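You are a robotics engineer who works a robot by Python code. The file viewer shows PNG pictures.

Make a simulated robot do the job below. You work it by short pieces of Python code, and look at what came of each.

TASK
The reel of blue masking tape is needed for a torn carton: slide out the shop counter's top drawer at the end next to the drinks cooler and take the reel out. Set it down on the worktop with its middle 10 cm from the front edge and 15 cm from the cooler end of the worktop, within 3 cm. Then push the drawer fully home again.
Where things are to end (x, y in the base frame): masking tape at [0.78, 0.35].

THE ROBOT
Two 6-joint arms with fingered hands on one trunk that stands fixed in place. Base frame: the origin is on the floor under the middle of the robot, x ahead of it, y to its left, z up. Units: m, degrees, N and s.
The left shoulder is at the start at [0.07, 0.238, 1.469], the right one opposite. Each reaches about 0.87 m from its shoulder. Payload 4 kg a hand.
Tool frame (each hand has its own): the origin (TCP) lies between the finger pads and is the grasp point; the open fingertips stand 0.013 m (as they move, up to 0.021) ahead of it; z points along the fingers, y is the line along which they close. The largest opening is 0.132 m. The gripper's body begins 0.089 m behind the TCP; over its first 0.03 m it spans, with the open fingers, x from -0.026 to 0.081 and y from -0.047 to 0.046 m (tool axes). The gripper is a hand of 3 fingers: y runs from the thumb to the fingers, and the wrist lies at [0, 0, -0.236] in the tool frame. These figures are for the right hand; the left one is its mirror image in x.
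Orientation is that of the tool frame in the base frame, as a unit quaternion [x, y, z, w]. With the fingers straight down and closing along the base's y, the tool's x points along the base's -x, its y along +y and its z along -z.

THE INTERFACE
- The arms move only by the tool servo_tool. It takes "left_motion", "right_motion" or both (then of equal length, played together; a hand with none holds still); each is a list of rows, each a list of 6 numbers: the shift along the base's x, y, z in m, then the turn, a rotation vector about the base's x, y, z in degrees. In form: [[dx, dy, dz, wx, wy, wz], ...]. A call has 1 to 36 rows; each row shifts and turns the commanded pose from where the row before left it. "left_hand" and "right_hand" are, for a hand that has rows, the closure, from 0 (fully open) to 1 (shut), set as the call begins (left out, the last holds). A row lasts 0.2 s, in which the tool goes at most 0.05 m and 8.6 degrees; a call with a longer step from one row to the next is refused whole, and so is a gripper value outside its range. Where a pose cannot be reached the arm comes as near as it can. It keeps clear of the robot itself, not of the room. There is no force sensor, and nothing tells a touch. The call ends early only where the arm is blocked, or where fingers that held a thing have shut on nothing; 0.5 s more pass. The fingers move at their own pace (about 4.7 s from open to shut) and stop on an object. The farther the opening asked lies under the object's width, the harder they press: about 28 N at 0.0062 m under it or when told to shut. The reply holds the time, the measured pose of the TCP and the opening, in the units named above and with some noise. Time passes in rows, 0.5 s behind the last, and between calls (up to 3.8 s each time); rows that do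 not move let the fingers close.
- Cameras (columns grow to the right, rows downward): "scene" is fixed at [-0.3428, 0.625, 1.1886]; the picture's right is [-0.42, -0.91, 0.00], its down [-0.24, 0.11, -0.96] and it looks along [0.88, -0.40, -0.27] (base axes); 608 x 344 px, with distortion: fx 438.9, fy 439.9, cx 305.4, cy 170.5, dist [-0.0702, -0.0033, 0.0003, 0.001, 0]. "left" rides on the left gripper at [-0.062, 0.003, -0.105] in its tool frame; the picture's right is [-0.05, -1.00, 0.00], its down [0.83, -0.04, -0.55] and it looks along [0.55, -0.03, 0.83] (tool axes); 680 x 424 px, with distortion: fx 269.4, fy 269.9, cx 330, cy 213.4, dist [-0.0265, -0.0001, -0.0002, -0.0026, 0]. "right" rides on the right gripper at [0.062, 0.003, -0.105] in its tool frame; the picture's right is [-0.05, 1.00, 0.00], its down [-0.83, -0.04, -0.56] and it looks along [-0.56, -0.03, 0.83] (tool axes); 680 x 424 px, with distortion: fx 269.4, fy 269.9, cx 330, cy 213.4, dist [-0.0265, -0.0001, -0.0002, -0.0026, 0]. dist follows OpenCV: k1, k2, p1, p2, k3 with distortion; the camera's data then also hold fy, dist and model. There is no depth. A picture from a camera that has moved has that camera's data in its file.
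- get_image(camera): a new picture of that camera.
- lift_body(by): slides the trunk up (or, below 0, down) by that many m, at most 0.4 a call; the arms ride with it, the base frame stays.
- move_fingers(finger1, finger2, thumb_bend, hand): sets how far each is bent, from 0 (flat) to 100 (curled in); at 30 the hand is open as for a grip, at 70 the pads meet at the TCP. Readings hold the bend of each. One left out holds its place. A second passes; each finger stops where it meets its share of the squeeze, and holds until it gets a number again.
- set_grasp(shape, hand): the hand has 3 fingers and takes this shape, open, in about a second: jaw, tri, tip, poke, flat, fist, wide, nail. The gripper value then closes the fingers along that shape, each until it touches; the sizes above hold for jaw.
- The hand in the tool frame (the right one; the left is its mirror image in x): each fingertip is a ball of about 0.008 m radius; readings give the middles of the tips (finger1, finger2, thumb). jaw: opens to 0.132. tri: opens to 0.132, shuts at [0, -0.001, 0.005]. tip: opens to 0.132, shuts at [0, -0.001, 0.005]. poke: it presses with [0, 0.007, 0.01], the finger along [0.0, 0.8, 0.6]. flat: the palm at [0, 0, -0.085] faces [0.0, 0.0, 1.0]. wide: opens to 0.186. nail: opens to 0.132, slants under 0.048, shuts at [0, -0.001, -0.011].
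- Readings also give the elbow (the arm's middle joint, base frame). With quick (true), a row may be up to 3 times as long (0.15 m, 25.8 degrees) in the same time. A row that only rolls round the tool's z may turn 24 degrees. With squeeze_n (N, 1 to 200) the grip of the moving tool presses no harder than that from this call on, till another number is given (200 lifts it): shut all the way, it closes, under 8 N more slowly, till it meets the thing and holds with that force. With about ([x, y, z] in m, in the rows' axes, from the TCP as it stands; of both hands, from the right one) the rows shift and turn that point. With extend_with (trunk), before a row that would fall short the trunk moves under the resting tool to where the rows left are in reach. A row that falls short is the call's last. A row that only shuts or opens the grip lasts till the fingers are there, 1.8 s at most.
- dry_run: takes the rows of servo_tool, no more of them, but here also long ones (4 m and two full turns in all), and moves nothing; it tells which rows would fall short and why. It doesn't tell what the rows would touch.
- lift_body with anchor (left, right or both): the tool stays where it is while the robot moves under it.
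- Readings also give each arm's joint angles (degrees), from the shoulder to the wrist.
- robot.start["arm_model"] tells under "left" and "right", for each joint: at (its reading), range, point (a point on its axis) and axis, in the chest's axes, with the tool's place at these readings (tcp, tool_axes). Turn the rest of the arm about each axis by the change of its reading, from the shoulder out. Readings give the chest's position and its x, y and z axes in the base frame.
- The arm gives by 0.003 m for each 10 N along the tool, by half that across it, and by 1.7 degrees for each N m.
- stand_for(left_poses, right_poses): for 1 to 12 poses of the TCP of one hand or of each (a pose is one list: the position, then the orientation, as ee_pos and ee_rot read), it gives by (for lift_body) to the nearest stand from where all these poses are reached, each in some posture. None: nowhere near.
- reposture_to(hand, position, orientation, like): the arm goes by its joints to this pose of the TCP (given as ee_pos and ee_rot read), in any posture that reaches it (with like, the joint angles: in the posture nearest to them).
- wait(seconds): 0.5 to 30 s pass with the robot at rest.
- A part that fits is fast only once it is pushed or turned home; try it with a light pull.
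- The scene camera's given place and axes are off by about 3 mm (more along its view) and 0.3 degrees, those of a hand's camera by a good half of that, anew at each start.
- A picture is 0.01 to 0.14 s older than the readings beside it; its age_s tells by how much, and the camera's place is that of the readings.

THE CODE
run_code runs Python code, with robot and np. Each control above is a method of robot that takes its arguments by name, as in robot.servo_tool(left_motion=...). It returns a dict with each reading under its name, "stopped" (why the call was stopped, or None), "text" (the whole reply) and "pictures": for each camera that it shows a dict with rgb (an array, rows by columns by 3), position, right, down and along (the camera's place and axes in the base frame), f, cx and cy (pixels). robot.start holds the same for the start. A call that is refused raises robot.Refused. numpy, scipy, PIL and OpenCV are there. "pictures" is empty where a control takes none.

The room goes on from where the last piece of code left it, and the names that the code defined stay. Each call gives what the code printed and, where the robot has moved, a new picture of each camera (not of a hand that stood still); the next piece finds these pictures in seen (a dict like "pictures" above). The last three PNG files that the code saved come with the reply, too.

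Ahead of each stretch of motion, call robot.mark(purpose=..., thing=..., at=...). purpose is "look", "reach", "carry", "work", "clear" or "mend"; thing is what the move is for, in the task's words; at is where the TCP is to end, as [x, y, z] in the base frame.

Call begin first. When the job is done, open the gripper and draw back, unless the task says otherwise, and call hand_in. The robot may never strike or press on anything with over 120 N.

Request:
begin()

```text
The code runs in /workdir/runs/start0.
clock: 0.0
left_ee_pos: [0.344, 0.5057, 1.0178]
left_ee_rot: [0.0, 1.0, 0.0, -0.001]
left_grip_width: 0.132
left_shape: jaw
left_bend: [30.0, 30.0, 30.0]
left_fingertips: [[-0.012, 0.0737, 0.0052], [0.0118, 0.073, 0.0052], [-0.0011, -0.0752, 0.0045]]
left_joint angles: [-31.6, 81.6, 0.0, 104.7, 73.3, -61.6, 106.5]
left_elbow: [0.0689, 0.5565, 1.4143]
right_ee_pos: [0.5441, -0.2366, 1.0305]
right_ee_rot: [0.0, 1.0, -0.001, -0.001]
right_grip_width: 0.1318
right_shape: jaw
right_bend: [30.0, 30.0, 30.0]
right_fingertips: [[0.0116, 0.0747, 0.0054], [-0.0125, 0.0742, 0.0047], [0.0, -0.0751, 0.0044]]
right_joint angles: [25.4, 0.1, 0.0, 84.0, 0.1, -109.3, -90.0]
right_elbow: [0.2352, -0.2409, 1.1902]
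trunk travel left (down, up): [-0.914, 0.026]
chest position: [0.0031, 0.0021, 1.4688]
chest axes: [[1.0, 0.0, -0.0021], [0.0, 1.0, -0.0012], [0.0021, 0.0012, 1.0]]
at 0 s; pictures: scene, right, left
```

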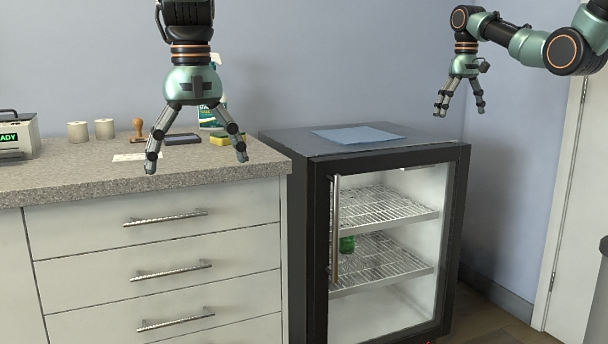

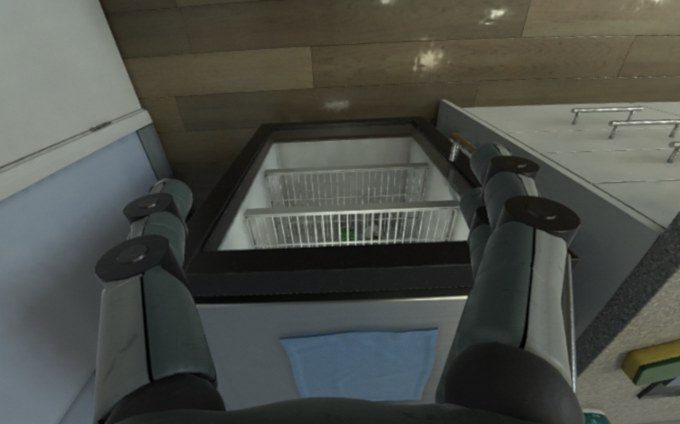

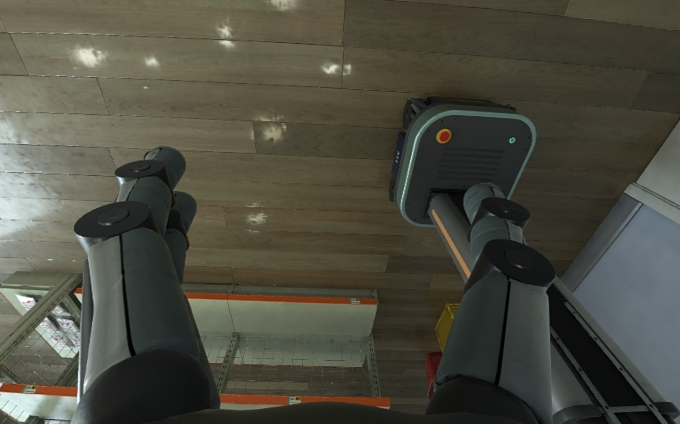

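```python
import numpy as np, cv2
from PIL import Image
S=robot.start
for k,v in S.items():
    if k not in('pictures','text'): print(k, v)
for c,p in S['pictures'].items():
    print(c,{k:v for k,v in p.items() if k!='rgb'})
im=S['pictures']['scene']['rgb']
Image.fromarray(im).resize((1824,1032),Image.LANCZOS).save('scene.png')
Image.fromarray(S['pictures']['right']['rgb']).resize((1700,1060),Image.LANCZOS).save('right.png')
```

```text
stopped None
clock 0.0
left_ee_pos [0.344, 0.5057, 1.0178]
left_ee_rot [0.0, 1.0, 0.0, -0.001]
left_grip_width 0.132
left_shape jaw
left_bend [30.0, 30.0, 30.0]
left_fingertips [[-0.012, 0.0737, 0.0052], [0.0118, 0.073, 0.0052], [-0.0011, -0.0752, 0.0045]]
left_joint angles [-31.6, 81.6, 0.0, 104.7, 73.3, -61.6, 106.5]
left_elbow [0.0689, 0.5565, 1.4143]
right_ee_pos [0.5441, -0.2366, 1.0305]
right_ee_rot [0.0, 1.0, -0.001, -0.001]
right_grip_width 0.1318
right_shape jaw
right_bend [30.0, 30.0, 30.0]
right_fingertips [[0.0116, 0.0747, 0.0054], [-0.0125, 0.0742, 0.0047], [0.0, -0.0751, 0.0044]]
right_joint angles [25.4, 0.1, 0.0, 84.0, 0.1, -109.3, -90.0]
right_elbow [0.2352, -0.2409, 1.1902]
trunk travel left (down, up) [-0.914, 0.026]
chest position [0.0031, 0.0021, 1.4688]
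chest axes [[1.0, 0.0, -0.0021], [0.0, 1.0, -0.0012], [0.0021, 0.0012, 1.0]]
arm_model {'left': {'at': [-31.6, 81.63, 0.0, 104.67, 73.3, -61.57, 106.54], 'range': [[-66.0, 170.0], [-23.0, 147.0], [0.0, 0.0], [2.0, 144.0], [-164.0, 164.0], [-115.0, 115.0], [-172.0, 172.0]], 'point': [[0.0669, 0.1662, 0.0008], [0.0669, 0.236, 0.0009], [0.0596, 0.3311, -0.011], [0.0681, 0.5531, -0.0542], [0.1576, 0.5565, -0.1096], [0.3387, 0.5029, -0.2112], [0.3388, 0.503, -0.2662]], 'axis': [[0.0, -1.0, -0.0012], [0.8529, 0.0006, -0.5221], [0.0, 0.0, 0.0], [-0.5166, -0.1446, -0.8439], [-0.8443, 0.25, 0.4739], [-0.2849, -0.9586, -0.0019], [-0.0029, -0.0011, 1.0]], 'slides': [False, False, False, False, False, False, False], 'tcp': [0.3393, 0.5032, -0.4476], 'tool_axes': [[-1.0, 0.0002, -0.0029], [0.0002, 1.0, 0.0011], [0.0029, 0.0011, -1.0]]}, 'right': {'at': [25.37, 0.05, 0.0, 84.02, 0.07, -109.33, -89.97], 'range': [[-66.0, 170.0], [-23.0, 147.0], [0.0, 0.0], [2.0, 144.0], [-164.0, 164.0], [-115.0, 115.0], [-172.0, 172.0]], 'point': [[0.0669, -0.1696, 0.0004], [0.0669, -0.2394, 0.0003], [0.1083, -0.2394, -0.0865], [0.2319, -0.2394, -0.2762], [0.337, -0.2394, -0.2706], [0.5392, -0.2395, -0.199], [0.5394, -0.2394, -0.254]], 'axis': [[0.0, -1.0, -0.0012], [-0.9027, 0.0005, -0.4303], [0.0, 0.0, 0.0], [-0.0004, -1.0, -0.0003], [0.9426, -0.0005, 0.334], [0.0, -1.0, -0.0014], [0.0033, 0.0014, -1.0]], 'slides': [False, False, False, False, False, False, False], 'tcp': [0.54, -0.2392, -0.4353], 'tool_axes': [[-1.0, 0.0006, -0.0033], [0.0006, 1.0, 0.0014], [0.0033, 0.0014, -1.0]]}}
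scene {'position': array([-0.3428,  0.625 ,  1.1886]), 'right': array([-0.4175, -0.9087,  0.    ]), 'down': array([-0.2425,  0.1114, -0.9637]), 'along': array([ 0.8757, -0.4023, -0.2669]), 'f': 438.9, 'cx': 305.4, 'cy': 170.5, 'fy': 439.9, 'dist': array([-0.0702, -0.0033,  0.0003,  0.001 ,  0.    ]), 'model': 'radial', 'age_s': 0.038}
right {'position': array([ 0.4833, -0.2323,  1.1366]), 'right': array([ 0.0524,  0.9986, -0.0014]), 'down': array([ 0.8305, -0.0428,  0.5554]), 'along': array([ 0.5545, -0.0303, -0.8316]), 'f': 269.4, 'cx': 330.0, 'cy': 213.4, 'fy': 269.9, 'dist': array([-0.0265, -0.0001, -0.0002, -0.0026,  0.    ]), 'model': 'radial', 'age_s': 0.029}
left {'position': array([0.4044, 0.5091, 1.1226]), 'right': array([ 0.0504, -0.9988,  0.0021]), 'down': array([-0.8298, -0.0407,  0.5566]), 'along': array([-0.5558, -0.0298, -0.8308]), 'f': 269.4, 'cx': 330.0, 'cy': 213.4, 'fy': 269.9, 'dist': array([-0.0265, -0.0001, -0.0002, -0.0026,  0.    ]), 'model': 'radial', 'age_s': 0.023}
at 0 s; pictures: scene.png, right.png
```

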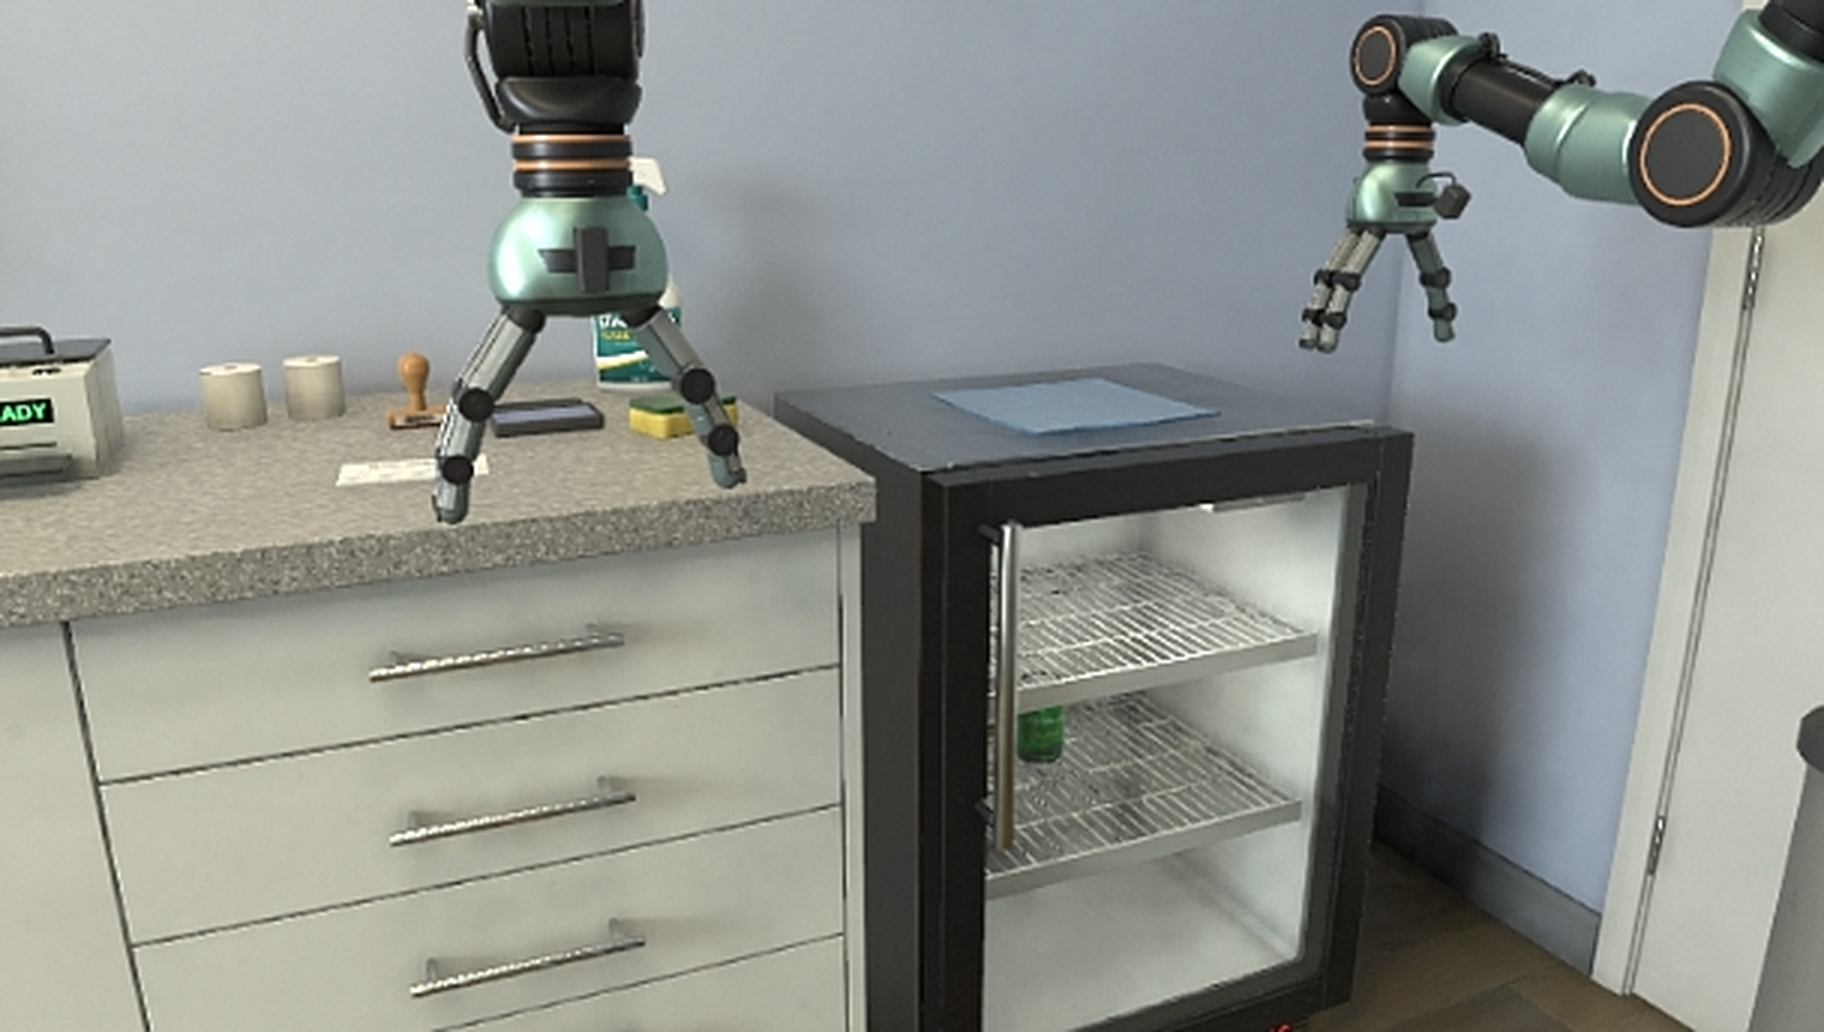

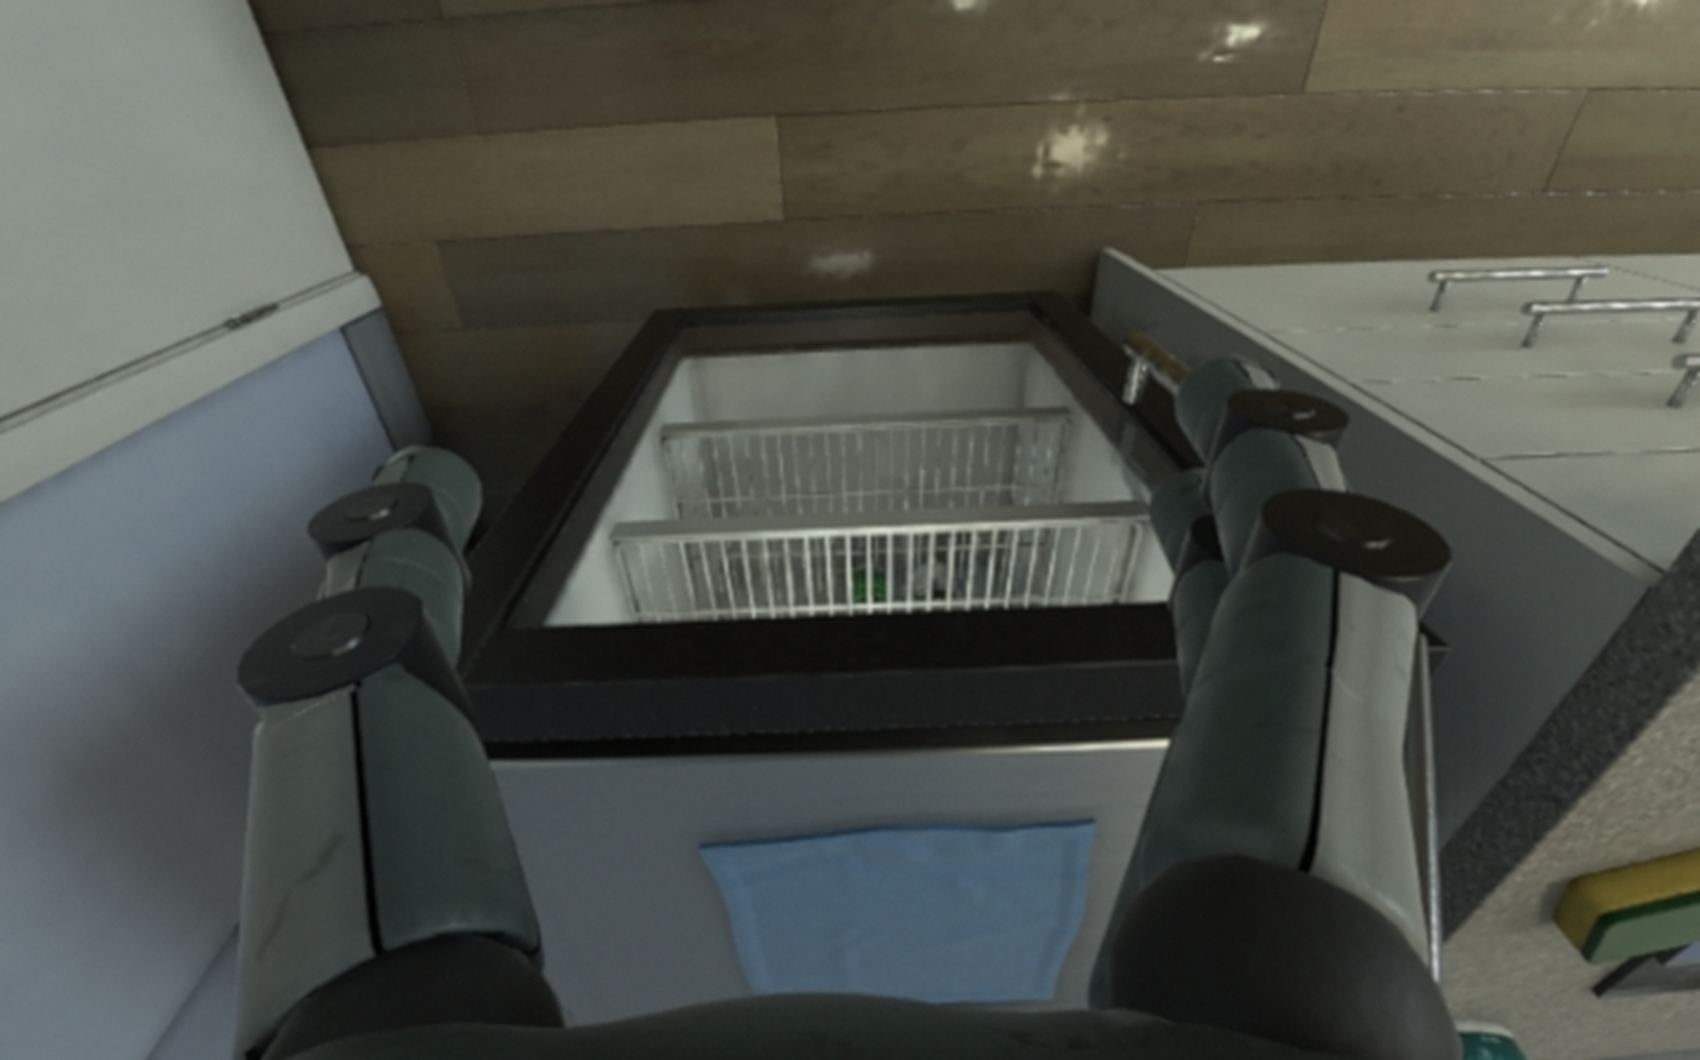

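```python
from scipy.spatial.transform import Rotation as R
def KD(p):
    return np.array([[p['f'],0,p['cx']],[0,p.get('fy',p['f']),p['cy']],[0,0,1.]]), np.array(p['dist'],float)
def ray(p,u,v):
    K,D=KD(p)
    n=cv2.undistortPointsIter(np.array([[[u,v]]],float),K,D,None,None,(3,100,1e-10))[0,0]
    d=n[0]*np.array(p['right'])+n[1]*np.array(p['down'])+np.array(p['along'])
    return np.array(p['position'],float), d/np.linalg.norm(d)
def hit(p,u,v,ax,val):
    o,d=ray(p,u,v); return o+d*(val-o[ax])/d[ax]
def proj(p,X):
    X=np.atleast_2d(np.array(X,float)); K,D=KD(p)
    M=np.array([p['right'],p['down'],p['along']])
    c=(X-np.array(p['position']))@M.T
    return cv2.projectPoints(c,np.zeros(3),np.zeros(3),K,D)[0][:,0]
def tri(obs):
    A=np.zeros((3,3));b=np.zeros(3);rs=[]
    for p,u,v in obs:
        o,d=ray(p,u,v);M=np.eye(3)-np.outer(d,d);A+=M;b+=M@o;rs.append((o,M))
    X=np.linalg.solve(A,b)
    return X,[float(np.linalg.norm(M@(X-o))) for o,M in rs]
def crop(p,x0,y0,x1,y1,s,name,grid=None):
    im=Image.fromarray(p['rgb']).crop((x0,y0,x1,y1)).resize(((x1-x0)*s,(y1-y0)*s),Image.BICUBIC)
    im.save(name)
np.set_printoptions(precision=4,suppress=True)
sc=S['pictures']['scene']; rc=S['pictures']['right']
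def s3(u,v): return ((u+.5)/3-.5,(v+.5)/3-.5)
def r25(u,v): return ((u+.5)/2.5-.5,(v+.5)/2.5-.5)
print('corner top x=.68',hit(sc,*s3(875,481),0,.68), 'y=.2',hit(sc,*s3(875,481),1,.2))
print('corner bot',hit(sc,*s3(875,520),0,.68))
print('left edge top',hit(sc,*s3(0,573),0,.68), hit(sc,*s3(0,627),0,.68))
# handles
for n,a in [('h1R',(624,637)),('h2R',(635,796)),('h3R',(645,940))]:
    for m,b in [('a',(1430,277)),('b',(1524,309)),('c',(1675,362))]:
        print(n,m,tri([(sc,*s3(*a)),(rc,*r25(*b))]))
crop(sc,100,180,300,300,8,'c1.png')
crop(rc,540,80,680,260,7,'c2.png')
```

```text
corner top x=.68 [0.68   0.1954 0.9098] y=.2 [0.6692 0.2    0.9128]
corner bot [0.68   0.1958 0.8748]
left edge top [0.68   0.855  0.9145] [0.68   0.8615 0.8758]
h1R a (array([0.6763, 0.3227, 0.6919]), [0.13760730887077563, 0.13760730887077555])
h1R b (array([0.6826, 0.3519, 0.7089]), [0.1055183093202809, 0.10551830932028075])
h1R c (array([0.686 , 0.3875, 0.7432]), [0.059529621606088205, 0.05952962160608813])
h2R a (array([0.686 , 0.3587, 0.5753]), [0.08773898690918268, 0.08773898690918251])
h2R b (array([0.6869, 0.3873, 0.6036]), [0.051896828547609, 0.051896828547608895])
h2R c (array([0.6816, 0.4198, 0.6535]), [0.0020270079115878572, 0.002027007911587609])
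h3R a (array([0.6868, 0.3929, 0.47  ]), [0.040675824311614955, 0.04067582431161499])
h3R b (array([0.6815, 0.42  , 0.5113]), [0.0020246398190213784, 0.0020246398190211607])
h3R c (array([0.6672, 0.4488, 0.5785]), [0.05031775137909646, 0.050317751379096755])
at 0 s; pictures: c1.png, c2.png
```

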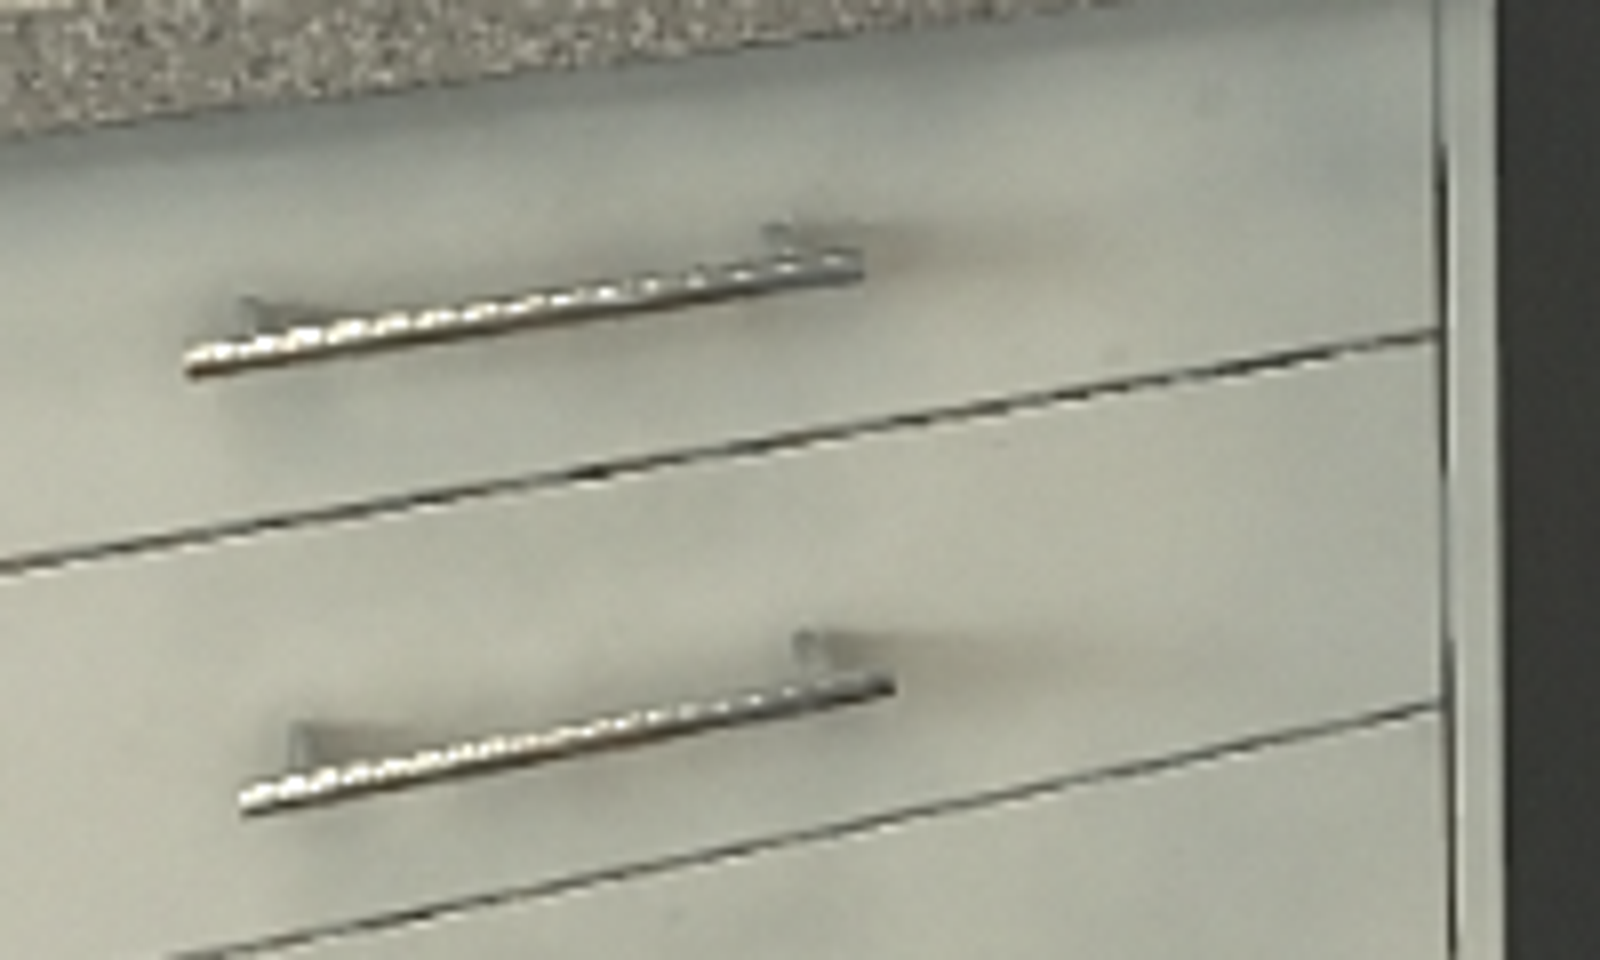

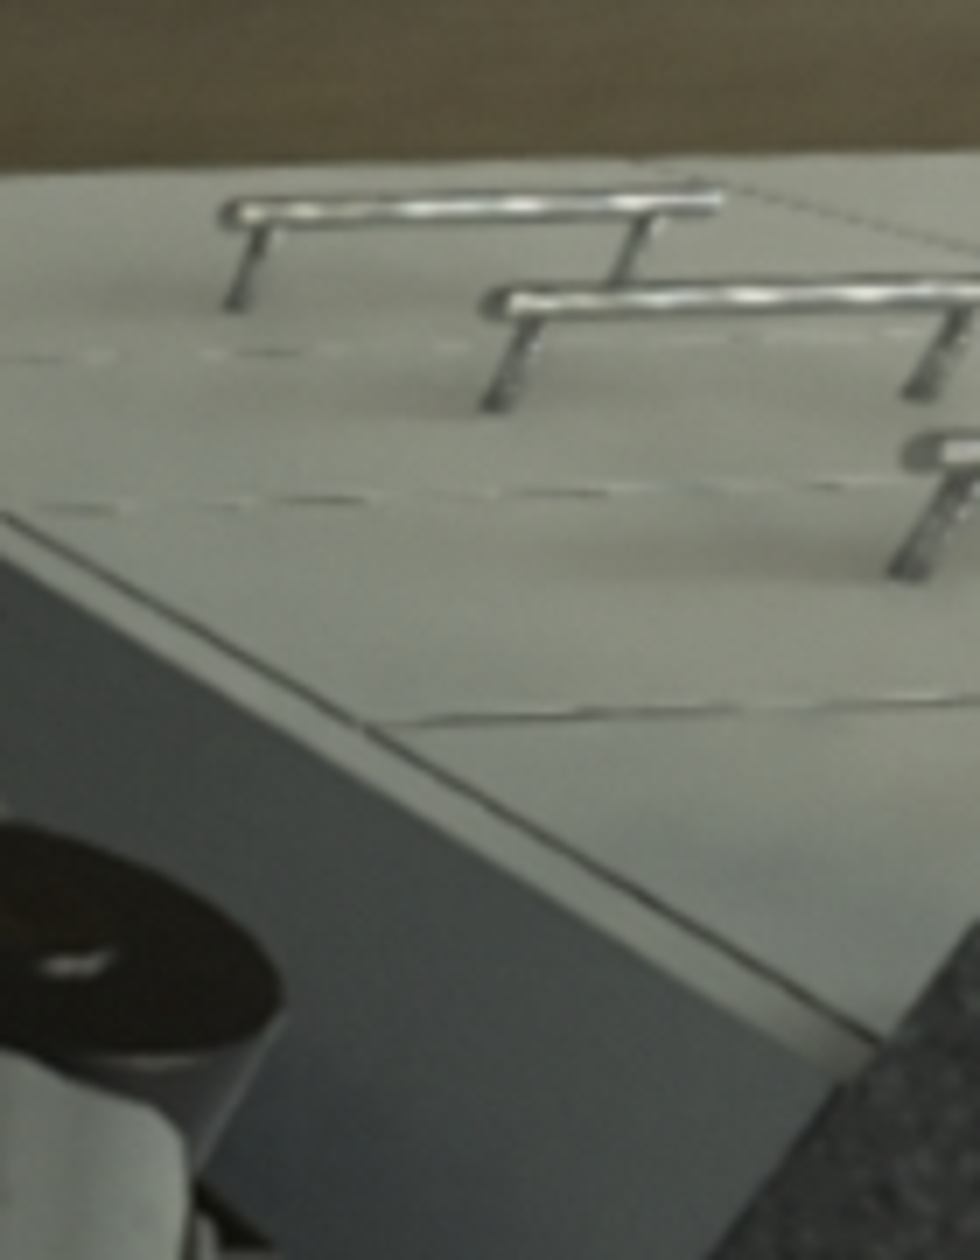

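```python
def c1(u,v): return (100+(u+.5)/8-.5,180+(v+.5)/8-.5)
def c2(u,v): return (540+(u+.5)/7-.5,80+(v+.5)/7-.5)
print('h2 end',tri([(sc,*c1(893,683)),(rc,*c2(922,455))]))
print('h2 post base',tri([(sc,*c1(808,642)),(rc,*c2(908,572))]))
print('gap 1/2 right',tri([(sc,*c1(1440,332)),(rc,*c2(365,727))]))
print('gap 2/3 right',tri([(sc,*c1(1446,705)),(rc,*c2(0,512))]))
for x in (.675,.682,.69):
    print(x,'h1',hit(sc,*c1(862,265),0,x),hit(sc,*c1(186,364),0,x))
for x in (.71,.72):
    print(x,'posts',hit(sc,*c1(778,235),0,x),hit(sc,*c1(252,308),0,x))
    print('  front',hit(sc,*s3(840,664),0,x),hit(sc,*s3(99,784),0,x),hit(sc,*s3(65,622),0,x),hit(sc,*s3(860,530),0,x))
# worktop end in right cam
for uv in [(1700,645),(1450,940)]: print('top end edge',hit(rc,*r25(*uv),1,.2), hit(rc,*r25(*uv),2,.91))
for uv in [(1700,535),(1660,580),(1445,850)]: print('bot end edge',hit(rc,*r25(*uv),1,.2), hit(rc,*r25(*uv),2,.87))
# things on worktop
for n,uv in [('sponge FL',(630,432)),('sponge F',(663,440)),('sponge R',(738,425)),('pad',(497,438)),('pad',(604,429)),('paper',(336,485)),('paper',(490,473)),('paper',(485,454)),('stamp',(390,431)),('bottle',(640,390))]:
    print(n,hit(sc,*s3(*uv),2,.91))
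for n in ('left','right'):
    P=np.array(S[n+'_ee_pos']);Q=R.from_quat(S[n+'_ee_rot'])
    print(n,(proj(sc,P+Q.apply(S[n+'_fingertips']))+.5)*3-.5)
```

```text
h2 end (array([0.6808, 0.4207, 0.6548]), [0.0013990144589700508, 0.0013990144589702983])
h2 post base (array([0.7167, 0.44  , 0.6555]), [0.002539169181660744, 0.00253916918166071])
gap 1/2 right (array([0.7178, 0.2158, 0.7281]), [0.001271469124421502, 0.0012714691244214511])
gap 2/3 right (array([0.7179, 0.2157, 0.5843]), [0.0017236214240109766, 0.0017236214240109334])
0.675 h1 [0.675  0.4233 0.8016] [0.675  0.6205 0.8019]
0.682 h1 [0.682  0.4219 0.7989] [0.682  0.6205 0.7992]
0.69 h1 [0.69   0.4203 0.7959] [0.69   0.6204 0.7962]
0.71 posts [0.71   0.4422 0.8024] [0.71   0.5999 0.8032]
  front [0.71   0.2193 0.7328] [0.71   0.8239 0.7339] [0.71   0.8259 0.8643] [0.71   0.1979 0.858 ]
0.72 posts [0.72   0.4404 0.7987] [0.72   0.5997 0.7995]
  front [0.72   0.2155 0.7285] [0.72   0.8258 0.7296] [0.72   0.8278 0.8612] [0.72   0.1938 0.8549]
top end edge [0.7314 0.2    0.9   ] [0.721  0.1818 0.91  ]
top end edge [1.0175 0.2    0.9067] [1.0099 0.1939 0.91  ]
bot end edge [0.6843 0.2    0.8702] [0.6845 0.2004 0.87  ]
bot end edge [0.7144 0.2    0.8681] [0.7128 0.1969 0.87  ]
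bot end edge [0.9651 0.2    0.8673] [0.9604 0.1957 0.87  ]
sponge FL [0.9734 0.3435 0.91  ]
sponge F [0.9213 0.3221 0.91  ]
sponge R [0.9601 0.2326 0.91  ]
pad [1.0027 0.4724 0.91  ]
pad [0.9999 0.3647 0.91  ]
paper [0.8646 0.6282 0.91  ]
paper [0.8519 0.4981 0.91  ]
paper [0.9331 0.4926 0.91  ]
stamp [1.0872 0.5703 0.91  ]
bottle [1.2097 0.278  0.91  ]
left [[435.7989 503.1014]
 [441.5638 514.036 ]
 [717.7005 477.1263]]
right [[1322.914   347.1815]
 [1304.697   342.6835]
 [1440.1575  335.0355]]
at 0 s; pictures: none, as the robot has not moved
```

```python
from scipy.optimize import least_squares
from scipy.spatial.transform import Slerp
AM=S['arm_model']['left']
def fk(q,chest):
    Rm=np.eye(3);t=np.zeros(3);pts=[]
    for i in range(7):
        a=np.array(AM['axis'][i]);p=np.array(AM['point'][i])
        pts.append(Rm@p+t+chest)
        if np.linalg.norm(a)<.5: continue
        r=R.from_rotvec(a/np.linalg.norm(a)*np.radians(q[i]-AM['at'][i])).as_matrix()
        t=Rm@(p-r@p)+t;Rm=Rm@r
    return Rm@np.array(AM['tcp'])+t+chest, Rm@np.array(AM['tool_axes']).T, pts
idx=[0,1,3,4,5,6]
lo=np.array(AM['range'])[idx,0];hi=np.array(AM['range'])[idx,1]
def ik(P,Q,chest,q0):
    def full(x):
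        q=np.zeros(7);q[idx]=x;return q
    def f(x):
        p,m,_=fk(full(x),chest)
        return np.r_[(p-P),0.2*R.from_matrix(m@Q.as_matrix().T).as_rotvec()]
    s=least_squares(f,np.clip(np.array(q0)[idx],lo+.1,hi-.1),bounds=(lo,hi))
    return full(s.x),np.linalg.norm(s.fun)
Q0=R.from_quat([0,1,0,0])
def ori(tilt,yaw=0,roll=0):
    # tilt: 0 straight down, 90 ahead
    return R.from_euler('z',yaw,degrees=True)*R.from_euler('y',-tilt,degrees=True)*Q0*R.from_euler('z',roll,degrees=True)
def track(way,chest,q0,n=5):
    q=np.array(q0,float)
    for (P1,Q1),(P2,Q2) in zip(way[:-1],way[1:]):
        sl=Slerp([0,1],R.concatenate([Q1,Q2]))
        for s in np.linspace(0,1,n+1)[1:]:
            P=np.array(P1)*(1-s)+np.array(P2)*s
            q,e=ik(P,sl(s),chest,q)
            print(P.round(3),q.round(0),round(e,4),'elb',fk(q,chest)[2][3].round(2))
        print()
    return q
for roll in (90,-90):
    print('ROLL',roll, ori(75,0,roll).as_matrix().T.round(2).tolist())
    ch=np.array(S['chest position'])+[0,0,-.22]
    track([(np.array(S['left_ee_pos'])+[0,0,-.22],Q0),([.6,.52,.82],ori(75,0,roll)),([.69,.52,.8],ori(75,0,roll)),([.36,.52,.8],ori(75,0,roll)),([.5,.45,1.0],ori(35,0,0)),([.78,.35,.93],ori(35,0,0))],ch,S['left_joint angles'],4)
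print('cooler door top corners',tri([(sc,*s3(1412,433)),(rc,*r25(462,690))]),tri([(sc,*s3(945,487)),(rc,*r25(1447,648))]))
print('cooler handle bottom',tri([(sc,*s3(1006,848)),(rc,*r25(1135,342))]))
```

```text
ROLL 90 [[-0.0, 1.0, -0.0], [0.26, 0.0, 0.97], [0.97, 0.0, -0.26]]
[0.408 0.509 0.803] [-23.  66.   0. 109.  42. -64.  95.] 0.0 elb [0.05 0.53 1.12]
[0.472 0.513 0.809] [-21.  55.   0. 107.  19. -51.  79.] 0.0 elb [0.03 0.5  1.07]
[0.536 0.516 0.814] [-16.  46.   0.  95.   6. -25.  59.] 0.0 elb [0.04 0.47 1.03]
[0.6  0.52 0.82] [ -3.  38.   0.  71. -39.  12.  76.] 0.0 elb [0.09 0.44 1.  ]

[0.622 0.52  0.815] [  3.  36.   0.  65. -46.  15.  80.] 0.0 elb [0.11 0.43 0.99]
[0.645 0.52  0.81 ] [  9.  33.   0.  58. -49.  17.  79.] 0.0 elb [0.14 0.41 0.99]
[0.668 0.52  0.805] [ 16.  31.   0.  50. -50.  20.  75.] 0.0 elb [0.17 0.4  0.99]
[0.69 0.52 0.8 ] [ 23.  29.   0.  39. -48.  24.  69.] 0.0 elb [0.21 0.39 1.  ]

[0.607 0.52  0.8  ] [  1.  35.   0.  64. -37.  16.  70.] 0.0 elb [0.11 0.42 0.99]
[0.525 0.52  0.8  ] [-18.  43.   0.  78.   7.  14.  36.] 0.0 elb [0.03 0.46 1.02]
[0.442 0.52  0.8  ] [-36.  51.   0.  87.  46.  22.   5.] 0.0 elb [-0.02  0.49  1.07]
[0.36 0.52 0.8 ] [-53.  56.   0.  92.  59.  36.  -3.] 0.0 elb [-0.05  0.51  1.12]

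[0.395 0.503 0.85 ] [-66.  83.   0. 111. 113.  49. -14.] 0.0103 elb [0.05 0.56 1.21]
[0.43  0.485 0.9  ] [-54.  90.   0. 123. 152.  53. -22.] 0.0394 elb [0.09 0.56 1.23]
[0.465 0.468 0.95 ] [-48.  98.   0. 126. 164.  52.  -3.] 0.0667 elb [0.12 0.56 1.26]
[0.5  0.45 1.  ] [ -9.  90.   0. 118.  66. -56. 126.] 0.0191 elb [0.1  0.56 1.25]

[0.57  0.425 0.982] [ 13.  50.   0. 109.  46. -81. 105.] 0.0 elb [0.15 0.48 1.06]
[0.64  0.4   0.965] [ 27.  30.   0.  95.  30. -86.  93.] 0.0 elb [0.22 0.4  1.02]
[0.71  0.375 0.948] [ 38.  19.   0.  77.  19. -81.  86.] 0.0 elb [0.28 0.34 1.03]
[0.78 0.35 0.93] [ 51.  12.   0.  52.  12. -69.  82.] 0.0 elb [0.33 0.3  1.08]

ROLL -90 [[-0.0, -1.0, -0.0], [-0.26, 0.0, -0.97], [0.97, 0.0, -0.26]]
[0.408 0.509 0.803] [-30.  79.   0.  95.  91. -44. 105.] 0.0 elb [0.07 0.55 1.18]
[0.472 0.513 0.809] [-23.  68.   0.  87. 102. -34. 104.] 0.0 elb [0.05 0.53 1.13]
[0.536 0.516 0.814] [-14.  53.   0.  80. 111. -23. 101.] 0.0 elb [0.05 0.5  1.06]
[0.6  0.52 0.82] [ -3.  38.   0.  71. 141. -12.  76.] 0.0 elb [0.09 0.44 1.  ]

[0.622 0.52  0.815] [  3.  36.   0.  65. 134. -15.  80.] 0.0 elb [0.11 0.43 0.99]
[0.645 0.52  0.81 ] [  9.  33.   0.  58. 131. -17.  79.] 0.0 elb [0.14 0.41 0.99]
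[0.668 0.52  0.805] [ 16.  31.   0.  50. 130. -20.  75.] 0.0 elb [0.17 0.4  0.99]
[0.69 0.52 0.8 ] [ 23.  29.   0.  39. 132. -24.  69.] 0.0 elb [0.21 0.39 1.  ]

[0.607 0.52  0.8  ] [  1.  35.   0.  64. 143. -16.  70.] 0.0 elb [0.11 0.42 0.99]
[0.525 0.52  0.8  ] [-16.  44.   0.  78. 164. -12.  60.] 0.016 elb [0.04 0.46 1.02]
[0.442 0.52  0.8  ] [-27.  52.   0.  84. 164. -12.  68.] 0.0597 elb [0.01 0.49 1.06]
[0.36 0.52 0.8 ] [-22.  48.   0.  54. 164. -55.  58.] 0.1026 elb [0.02 0.48 1.04]

[0.395 0.503 0.85 ] [-66.  83.   0. 101.  86.  43. 149.] 0.0178 elb [0.05 0.56 1.21]
[0.43  0.485 0.9  ] [-60.  90.   0. 105.  98.  35. 121.] 0.0627 elb [0.09 0.56 1.22]
[0.465 0.468 0.95 ] [-23.  90.   0. 115.  56. -40. 153.] 0.0633 elb [0.1  0.56 1.24]
[0.5  0.45 1.  ] [ -9.  90.   0. 118.  66. -56. 126.] 0.0191 elb [0.1  0.56 1.25]

[0.57  0.425 0.982] [ 13.  50.   0. 109.  46. -81. 105.] 0.0 elb [0.15 0.48 1.06]
[0.64  0.4   0.965] [ 27.  30.   0.  95.  30. -86.  93.] 0.0 elb [0.22 0.4  1.02]
[0.71  0.375 0.948] [ 38.  19.   0.  77.  19. -81.  86.] 0.0 elb [0.28 0.34 1.03]
[0.78 0.35 0.93] [ 51.  12.   0.  52.  12. -69.  82.] 0.0 elb [0.33 0.3  1.08]

cooler door top corners (array([ 0.7156, -0.4412,  0.8945]), [0.016764983795970096, 0.016764983795970276]) (array([0.75  , 0.0931, 0.876 ]), [0.001312323551390252, 0.0013123235513902134])
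cooler handle bottom (array([0.6975, 0.049 , 0.5098]), [0.0006328502922266922, 0.0006328502922267776])
at 0 s; pictures: none, as the robot has not moved
```

```python
for dz in (-.15,-.3,-.38):
  for tilt,yaw in ((90,0),(75,0),(72,-12)):
    ch=np.array(S['chest position'])+[0,0,dz]
    print('=== dz',dz,'tilt',tilt,'yaw',yaw)
    q=np.array(S['left_joint angles'],float)
    way=[(np.array(S['left_ee_pos'])+[0,0,dz],Q0),([.6,.52,.82],ori(tilt,yaw,90)),([.69,.52,.8],ori(tilt,yaw,90)),([.52,.52,.8],ori(tilt,yaw,90)),([.36,.52,.8],ori(tilt,yaw,90))]
    for (P1,Q1),(P2,Q2) in zip(way[:-1],way[1:]):
        sl=Slerp([0,1],R.concatenate([Q1,Q2]))
        for i,s in enumerate(np.linspace(0,1,9)[1:]):
            P=np.array(P1)*(1-s)+np.array(P2)*s
            q,e=ik(P,sl(s),ch,q)
            if i in(3,7): print(P.round(3),q.round(0),round(e,4))
```

```text
=== dz -0.15 tilt 90 yaw 0
[0.472 0.513 0.844] [-22.  44.   0. 102.   1. -42.  83.] 0.0
[0.6  0.52 0.82] [   1.   24.    0.   59. -149.  -20.  172.] 0.0622
[0.645 0.52  0.81 ] [  11.   21.    0.   48. -154.  -21.  172.] 0.071
[0.69 0.52 0.8 ] [  22.   18.    0.   34. -159.  -23.  172.] 0.0815
[0.605 0.52  0.8  ] [   4.   22.    0.   53. -152.  -23.  172.] 0.0682
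[0.52 0.52 0.8 ] [ -12.   27.    0.   66. -146.  -26.  172.] 0.0593
[0.44 0.52 0.8 ] [ -25.   30.    0.   74. -141.  -32.  172.] 0.054
[0.36 0.52 0.8 ] [ -37.   33.    0.   78. -139.  -40.  172.] 0.0522
=== dz -0.15 tilt 75 yaw 0
[0.472 0.513 0.844] [-19.  47.   0. 102.  16. -48.  73.] 0.0
[0.6  0.52 0.82] [   6.   31.    0.   50.  153.  -24. -126.] 0.0
[0.645 0.52  0.81 ] [  23.   27.    0.   26.  149.  -33. -131.] 0.0
[0.69 0.52 0.8 ] [  35.   25.    0.   11.  146.  -32. -135.] 0.0216
[0.605 0.52  0.8  ] [  32.   27.    0.    2.  153.  -50. -142.] 0.0129
[0.52 0.52 0.8 ] [  23.   30.    0.    2.  159.  -64. -143.] 0.0383
[0.44 0.52 0.8 ] [  14.   31.    0.    2.  164.  -75. -145.] 0.0539
[0.36 0.52 0.8 ] [   6.   33.    0.    2.  164.  -84. -144.] 0.064
=== dz -0.15 tilt 72 yaw -12
[0.472 0.513 0.844] [-21.  52.   0. 100.  26. -41.  66.] 0.0
[0.6  0.52 0.82] [  14.   34.    0.   37.  135.  -40. -115.] 0.0
[0.645 0.52  0.81 ] [  33.   30.    0.   11.  131.  -46. -124.] 0.0096
[0.69 0.52 0.8 ] [  37.   28.    0.   11.  127.  -38. -122.] 0.0345
[0.605 0.52  0.8  ] [  32.   31.    0.    5.  136.  -53. -130.] 0.0
[0.52 0.52 0.8 ] [  25.   34.    0.    2.  142.  -67. -135.] 0.0249
[0.44 0.52 0.8 ] [  16.   35.    0.    2.  149.  -77. -138.] 0.0413
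[0.36 0.52 0.8 ] [   7.   36.    0.    2.  155.  -87. -141.] 0.0506
=== dz -0.3 tilt 90 yaw 0
[0.472 0.513 0.769] [-28.  63.   0. 114.   7. -49.  99.] 0.0
[0.6  0.52 0.82] [  -9.   42.    0.   84. -130.  -11.  172.] 0.0221
[0.645 0.52  0.81 ] [   0.   35.    0.   78. -137.   -6.  172.] 0.0331
[0.69 0.52 0.8 ] [  10.   29.    0.   69. -144.   -4.  172.] 0.0443
[0.605 0.52  0.8  ] [  -7.   39.    0.   82. -133.  -11.  172.] 0.0283
[0.52 0.52 0.8 ] [ -26.   49.    0.   90. -123.  -24.  172.] 0.0151
[0.44 0.52 0.8 ] [ -43.   58.    0.   95. -116.  -40.  172.] 0.0063
[0.36 0.52 0.8 ] [ -60.   64.    0.   97. -112.  -57.  172.] 0.0018
=== dz -0.3 tilt 75 yaw 0
[0.472 0.513 0.769] [-25.  67.   0. 113.  23. -51.  90.] 0.0
[0.6  0.52 0.82] [ -9.  50.   0.  87.  83.  -5. -34.] 0.0
[0.645 0.52  0.81 ] [  3.  42.   0.  76.  90. -12. -50.] 0.0
[0.69 0.52 0.8 ] [ 15.  35.   0.  63.  95. -17. -63.] 0.0
[0.605 0.52  0.8  ] [ -6.  46.   0.  82. 104.  -6. -59.] 0.0
[0.52 0.52 0.8 ] [-30.  61.   0.  95.  80.  13. -20.] 0.0
[0.44 0.52 0.8 ] [-66.  90.   0. 103. 100.  52. -16.] 0.0034
[0.36 0.52 0.8 ] [-66.  73.   0. 101.  82.  54. -14.] 0.0279
=== dz -0.3 tilt 72 yaw -12
[0.472 0.513 0.769] [-33.  80.   0. 111.  27. -38.  96.] 0.0
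[0.6  0.52 0.82] [ -5.  53.   0.  79. 125. -21. -76.] 0.0
[0.645 0.52  0.81 ] [  8.  44.   0.  67. 111. -29. -73.] 0.0
[0.69 0.52 0.8 ] [ 22.  38.   0.  53. 106. -34. -79.] 0.0
[0.605 0.52  0.8  ] [ -2.  49.   0.  74. 124. -24. -80.] 0.0
[0.52 0.52 0.8 ] [ -22.   62.    0.   84.  164.  -19. -107.] 0.0181
[0.44 0.52 0.8 ] [ -25.   63.    0.   74.  164.  -39. -108.] 0.0713
[0.36 0.52 0.8 ] [ -22.   59.    0.   55.  164.  -68. -116.] 0.1085
=== dz -0.38 tilt 90 yaw 0
[0.472 0.513 0.729] [-40.  90.   0. 119.   7. -49. 129.] 0.0023
[0.6  0.52 0.82] [ -13.   55.    0.   92. -117.  -12.  172.] 0.0016
[0.645 0.52  0.81 ] [  -2.   45.    0.   86. -127.   -3.  172.] 0.0138
[0.69 0.52 0.8 ] [ 12.  38.   0.  69. -34.  13.  70.] 0.0
[0.605 0.52  0.8  ] [-10.  50.   0.  87.  39.  12.  11.] 0.0
[0.52 0.52 0.8 ] [-38.  71.   0.  99.  83.  35. -15.] 0.0
[0.44 0.52 0.8 ] [-66.  90.   0. 103.  95.  70. -14.] 0.0169
[0.36 0.52 0.8 ] [-66.  74.   0. 102.  78.  72. -12.] 0.0394
=== dz -0.38 tilt 75 yaw 0
[0.472 0.513 0.729] [-34.  90.   0. 117.  25. -47. 112.] 0.0051
[0.6  0.52 0.82] [-16.  67.   0.  98.  -3.  -8.  70.] 0.0
[0.645 0.52  0.81 ] [  0.  52.   0.  88.  56. -15.  -5.] 0.0
[0.69 0.52 0.8 ] [ 13.  42.   0.  77.  66. -20. -25.] 0.0
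[0.605 0.52  0.8  ] [-12.  60.   0.  95.  24.  -7.  36.] 0.0
[0.52 0.52 0.8 ] [-48.  90.   0. 104. -71. -39. 157.] 0.0213
[0.44 0.52 0.8 ] [-64.  90.   0. 106. -78. -62. 161.] 0.0544
[0.36 0.52 0.8 ] [-66.  75.   0. 105. -94. -65. 162.] 0.0776
=== dz -0.38 tilt 72 yaw -12
[0.472 0.513 0.729] [-34.  90.   0. 114.  29. -41. 104.] 0.0164
[0.6  0.52 0.82] [-13.  69.   0.  90. -47.  13. 113.] 0.0
[0.645 0.52  0.81 ] [  5.  54.   0.  80. -78.  26. 129.] 0.0
[0.69 0.52 0.8 ] [ 18.  45.   0.  68. -86.  34. 124.] 0.0
[0.605 0.52  0.8  ] [ -8.  63.   0.  87. -57.  17. 117.] 0.0
[0.52 0.52 0.8 ] [-46.  90.   0.  92.  69.  33.  14.] 0.026
[0.44 0.52 0.8 ] [-62.  90.   0.  91.  72.  57.   8.] 0.062
[0.36 0.52 0.8 ] [-66.  80.   0.  88.  61.  67.  10.] 0.0843
at 0 s; pictures: none, as the robot has not moved
```

```python
for dz in (-.2,-.23,-.26):
  for tilt,yaw in ((90,0),(83,0)):
    ch=np.array(S['chest position'])+[0,0,dz]
    print('=== dz',dz,'tilt',tilt,'yaw',yaw)
    q=np.array([20,29,0,40,-40,30,60.])
    for i,x in enumerate(np.linspace(.69,.33,19)):
        q,e=ik(np.array([x,.52,.8]),ori(tilt,yaw,90),ch,q)
        if i%3==0: print(round(x,3),q.round(0),round(e,4),fk(q,ch)[2][3].round(2))
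def pose(P,Q): return [float(v) for v in P]+[float(v) for v in Q.as_quat()]
print(robot.stand_for(left_poses=[pose([.69,.52,.8],ori(88,0,90)),pose([.36,.52,.8],ori(88,0,90)),pose([.78,.35,.93],ori(30)),pose([.56,.55,.76],ori(30))]))
```

```text
=== dz -0.2 tilt 90 yaw 0
0.69 [ 34.  25.   0.  11. -18.  45.  33.] 0.0219 [0.26 0.37 1.05]
0.63 [ 33.  26.   0.   2. -17.  59.  31.] 0.0005 [0.25 0.38 1.05]
0.57 [ 27.  28.   0.   2. -14.  68.  31.] 0.0196 [0.23 0.39 1.03]
0.51 [ 21.  29.   0.   2. -11.  77.  31.] 0.0347 [0.2  0.39 1.02]
0.45 [15. 30.  0.  2. -8. 85. 31.] 0.046 [0.17 0.4  1.01]
0.39 [ 9. 31.  0.  2. -4. 92. 31.] 0.0536 [0.14 0.4  1.  ]
0.33 [ 2. 31.  0.  2. -1. 99. 31.] 0.0574 [0.11 0.4  1.  ]
=== dz -0.2 tilt 83 yaw 0
0.69 [ 35.  26.   0.  11. -26.  41.  39.] 0.0084 [0.26 0.38 1.05]
0.63 [ 34.  27.   0.   2. -23.  55.  36.] 0.0149 [0.26 0.39 1.05]
0.57 [ 28.  29.   0.   2. -19.  65.  35.] 0.0348 [0.23 0.39 1.04]
0.51 [ 22.  30.   0.   2. -16.  74.  35.] 0.0503 [0.2  0.4  1.03]
0.45 [ 15.  32.   0.   2. -12.  82.  34.] 0.0617 [0.17 0.41 1.01]
0.39 [ 9. 32.  0.  2. -9. 90. 34.] 0.0693 [0.14 0.41 1.01]
0.33 [ 2. 32.  0.  2. -5. 96. 33.] 0.0731 [0.11 0.41 1.  ]
=== dz -0.23 tilt 90 yaw 0
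0.69 [ 35.  26.   0.  11. -20.  47.  35.] 0.0068 [0.26 0.38 1.02]
0.63 [ 34.  27.   0.   2. -18.  61.  33.] 0.0157 [0.26 0.39 1.02]
0.57 [ 28.  29.   0.   2. -15.  71.  33.] 0.035 [0.23 0.39 1.01]
0.51 [ 22.  30.   0.   2. -12.  80.  33.] 0.0504 [0.2 0.4 1. ]
0.45 [16. 31.  0.  2. -9. 88. 33.] 0.062 [0.17 0.41 0.99]
0.39 [ 9. 32.  0.  2. -5. 95. 33.] 0.0699 [0.14 0.41 0.98]
0.33 [  2.  33.   0.   2.  -1. 102.  33.] 0.074 [0.11 0.41 0.97]
=== dz -0.23 tilt 83 yaw 0
0.69 [ 26.  28.   0.  30. -28.  33.  48.] 0.0 [0.22 0.39 1.  ]
0.63 [  8.  32.   0.  53. -19.  25.  48.] 0.0 [0.14 0.41 0.97]
0.57 [-6. 36.  0. 67. -1. 23. 38.] 0.0 [0.07 0.43 0.98]
0.51 [-19.  41.   0.  76.  19.  25.  23.] 0.0 [0.02 0.45 1.  ]
0.45 [-32.  46.   0.  82.  36.  30.  11.] 0.0 [-0.02  0.47  1.03]
0.39 [-43.  49.   0.  86.  45.  39.   5.] 0.0 [-0.05  0.48  1.07]
0.33 [-53.  51.   0.  88.  50.  47.   2.] 0.0 [-0.07  0.49  1.1 ]
=== dz -0.26 tilt 90 yaw 0
0.69 [ 25.  28.   0.  32. -19.  37.  41.] 0.0 [0.22 0.39 0.97]
0.63 [ 7. 32.  0. 54. -8. 30. 39.] 0.0 [0.13 0.41 0.94]
0.57 [-7. 37.  0. 67.  8. 28. 29.] 0.0 [0.07 0.43 0.95]
0.51 [-20.  42.   0.  76.  25.  31.  18.] 0.0 [0.02 0.45 0.97]
0.45 [-32.  46.   0.  83.  39.  38.   9.] 0.0 [-0.02  0.47  1.01]
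0.39 [-44.  50.   0.  87.  47.  46.   4.] 0.0 [-0.05  0.48  1.04]
0.33 [-54.  52.   0.  88.  51.  55.   2.] 0.0 [-0.07  0.49  1.07]
=== dz -0.26 tilt 83 yaw 0
0.69 [ 20.  30.   0.  45. -33.  25.  57.] 0.0 [0.19 0.4  0.96]
0.63 [  4.  35.   0.  62. -20.  19.  53.] 0.0 [0.12 0.42 0.95]
0.57 [-10.  40.   0.  74.   6.  18.  35.] 0.0 [0.06 0.45 0.96]
0.51 [-23.  46.   0.  83.  33.  22.  14.] 0.0 [0.01 0.47 0.99]
0.45 [-37.  52.   0.  89.  51.  30.   2.] 0.0 [-0.02  0.49  1.03]
0.39 [-50.  57.   0.  93.  60.  41.  -4.] 0.0 [-0.04  0.51  1.08]
0.33 [-62.  60.   0.  95.  64.  52.  -5.] 0.0 [-0.05  0.52  1.11]
{'stopped': None, 'text': 'by: -0.3', 'by': -0.3, 'pictures': {}}
at 0 s; pictures: scene
```

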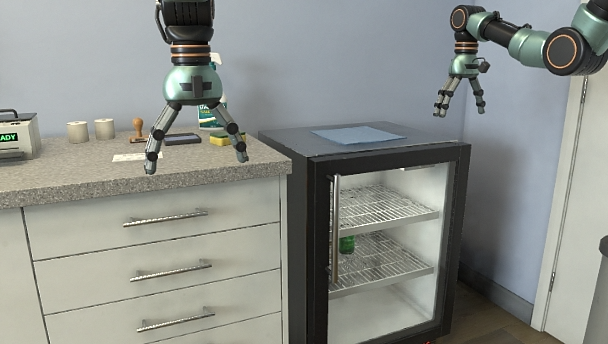

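```python
robot.mark(purpose='reach',thing="top drawer's handle",at=[0.688,0.52,0.799])
st=robot.lift_body(by=-0.27)
def show(st):
    for k in ('stopped','clock','left_ee_pos','left_ee_rot','left_grip_width','left_bend','left_fingertips','left_joint angles','left_elbow','chest position','right_ee_pos'): print(k,st.get(k))
show(st)
def cur(st): return np.array(st['left_ee_pos']),R.from_quat(st['left_ee_rot'])
def rows_from(poses):
    return [[float(v) for v in np.r_[np.array(b[0])-np.array(a[0]),(b[1]*a[1].inv()).as_rotvec(degrees=True)]] for a,b in zip(poses[:-1],poses[1:])]
def ease(n,k=.5):
    s=np.linspace(0,1,n+1); return (1-k)*s+k*(1-np.cos(np.pi*s))/2
def jpath(P1,Q1,q1,P2,Q2,q2,ch,n):
    p1,m1,_=fk(q1,ch);dP=P1-p1;dR=(Q1*R.from_matrix(m1).inv()).as_rotvec()
    out=[]
    for s in ease(n):
        p,m,_=fk(q1*(1-s)+q2*s,ch)
        out.append((p+dP*(1-s),R.from_rotvec(dR*(1-s))*R.from_matrix(m)))
    out[-1]=(np.array(P2),Q2)
    return out
ch=np.array(st['chest position']);q1=np.array(st['left_joint angles'])
QH=ori(88,0,90)
Ppre=np.array([.61,.52,.802])
q2,e=ik(Ppre,QH,ch,[0,35,0,60,0,28,35]);print(q2,e)
path=jpath(*cur(st),q1,Ppre,QH,q2,ch,20)
rows=rows_from(path)
for p,r in zip(path[1:],rows): print(p[0].round(3),round(np.linalg.norm(r[:3]),3),round(np.linalg.norm(r[3:]),1))
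print(robot.dry_run(left_motion=rows)['text'])
```

```text
stopped None
clock 3.8
left_ee_pos [0.3429, 0.5058, 0.7485]
left_ee_rot [0.0, 1.0, 0.0, -0.002]
left_grip_width 0.132
left_bend [30.0, 30.0, 30.0]
left_fingertips [[-0.012, 0.0737, 0.0052], [0.0118, 0.073, 0.0052], [-0.0011, -0.0752, 0.0045]]
left_joint angles [-31.6, 81.8, 0.0, 104.6, 73.6, -61.6, 106.4]
left_elbow [0.0748, 0.5545, 1.1436]
chest position [0.0019, 0.0014, 1.1976]
right_ee_pos [0.5438, -0.2368, 0.7631]
[ 0.1761 35.8721  0.     64.8765 -3.4107 23.2939 39.0524] 9.058549964929284e-12
[0.358 0.514 0.747] 0.017 3.8
[0.376 0.523 0.746] 0.02 4.6
[0.395 0.534 0.746] 0.023 5.3
[0.417 0.547 0.747] 0.025 6.0
[0.438 0.56  0.75 ] 0.026 6.6
[0.46  0.573 0.754] 0.026 7.1
[0.481 0.586 0.76 ] 0.025 7.4
[0.5   0.597 0.766] 0.023 7.7
[0.517 0.606 0.773] 0.021 7.8
[0.532 0.611 0.78 ] 0.018 7.9
[0.546 0.613 0.787] 0.015 7.8
[0.558 0.612 0.792] 0.013 7.6
[0.568 0.606 0.797] 0.012 7.3
[0.577 0.598 0.8  ] 0.013 7.0
[0.585 0.586 0.802] 0.014 6.5
[0.592 0.573 0.803] 0.015 6.0
[0.598 0.559 0.803] 0.015 5.3
[0.603 0.545 0.803] 0.015 4.7
[0.607 0.532 0.802] 0.014 4.0
[0.61  0.52  0.802] 0.012 3.3
every row is in reach
left fingertips at the last pose, as now bent (base frame): [[0.616, 0.507, 0.877], [0.616, 0.531, 0.877], [0.61, 0.519, 0.728]]
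at 4 s; pictures: scene, right, left
```

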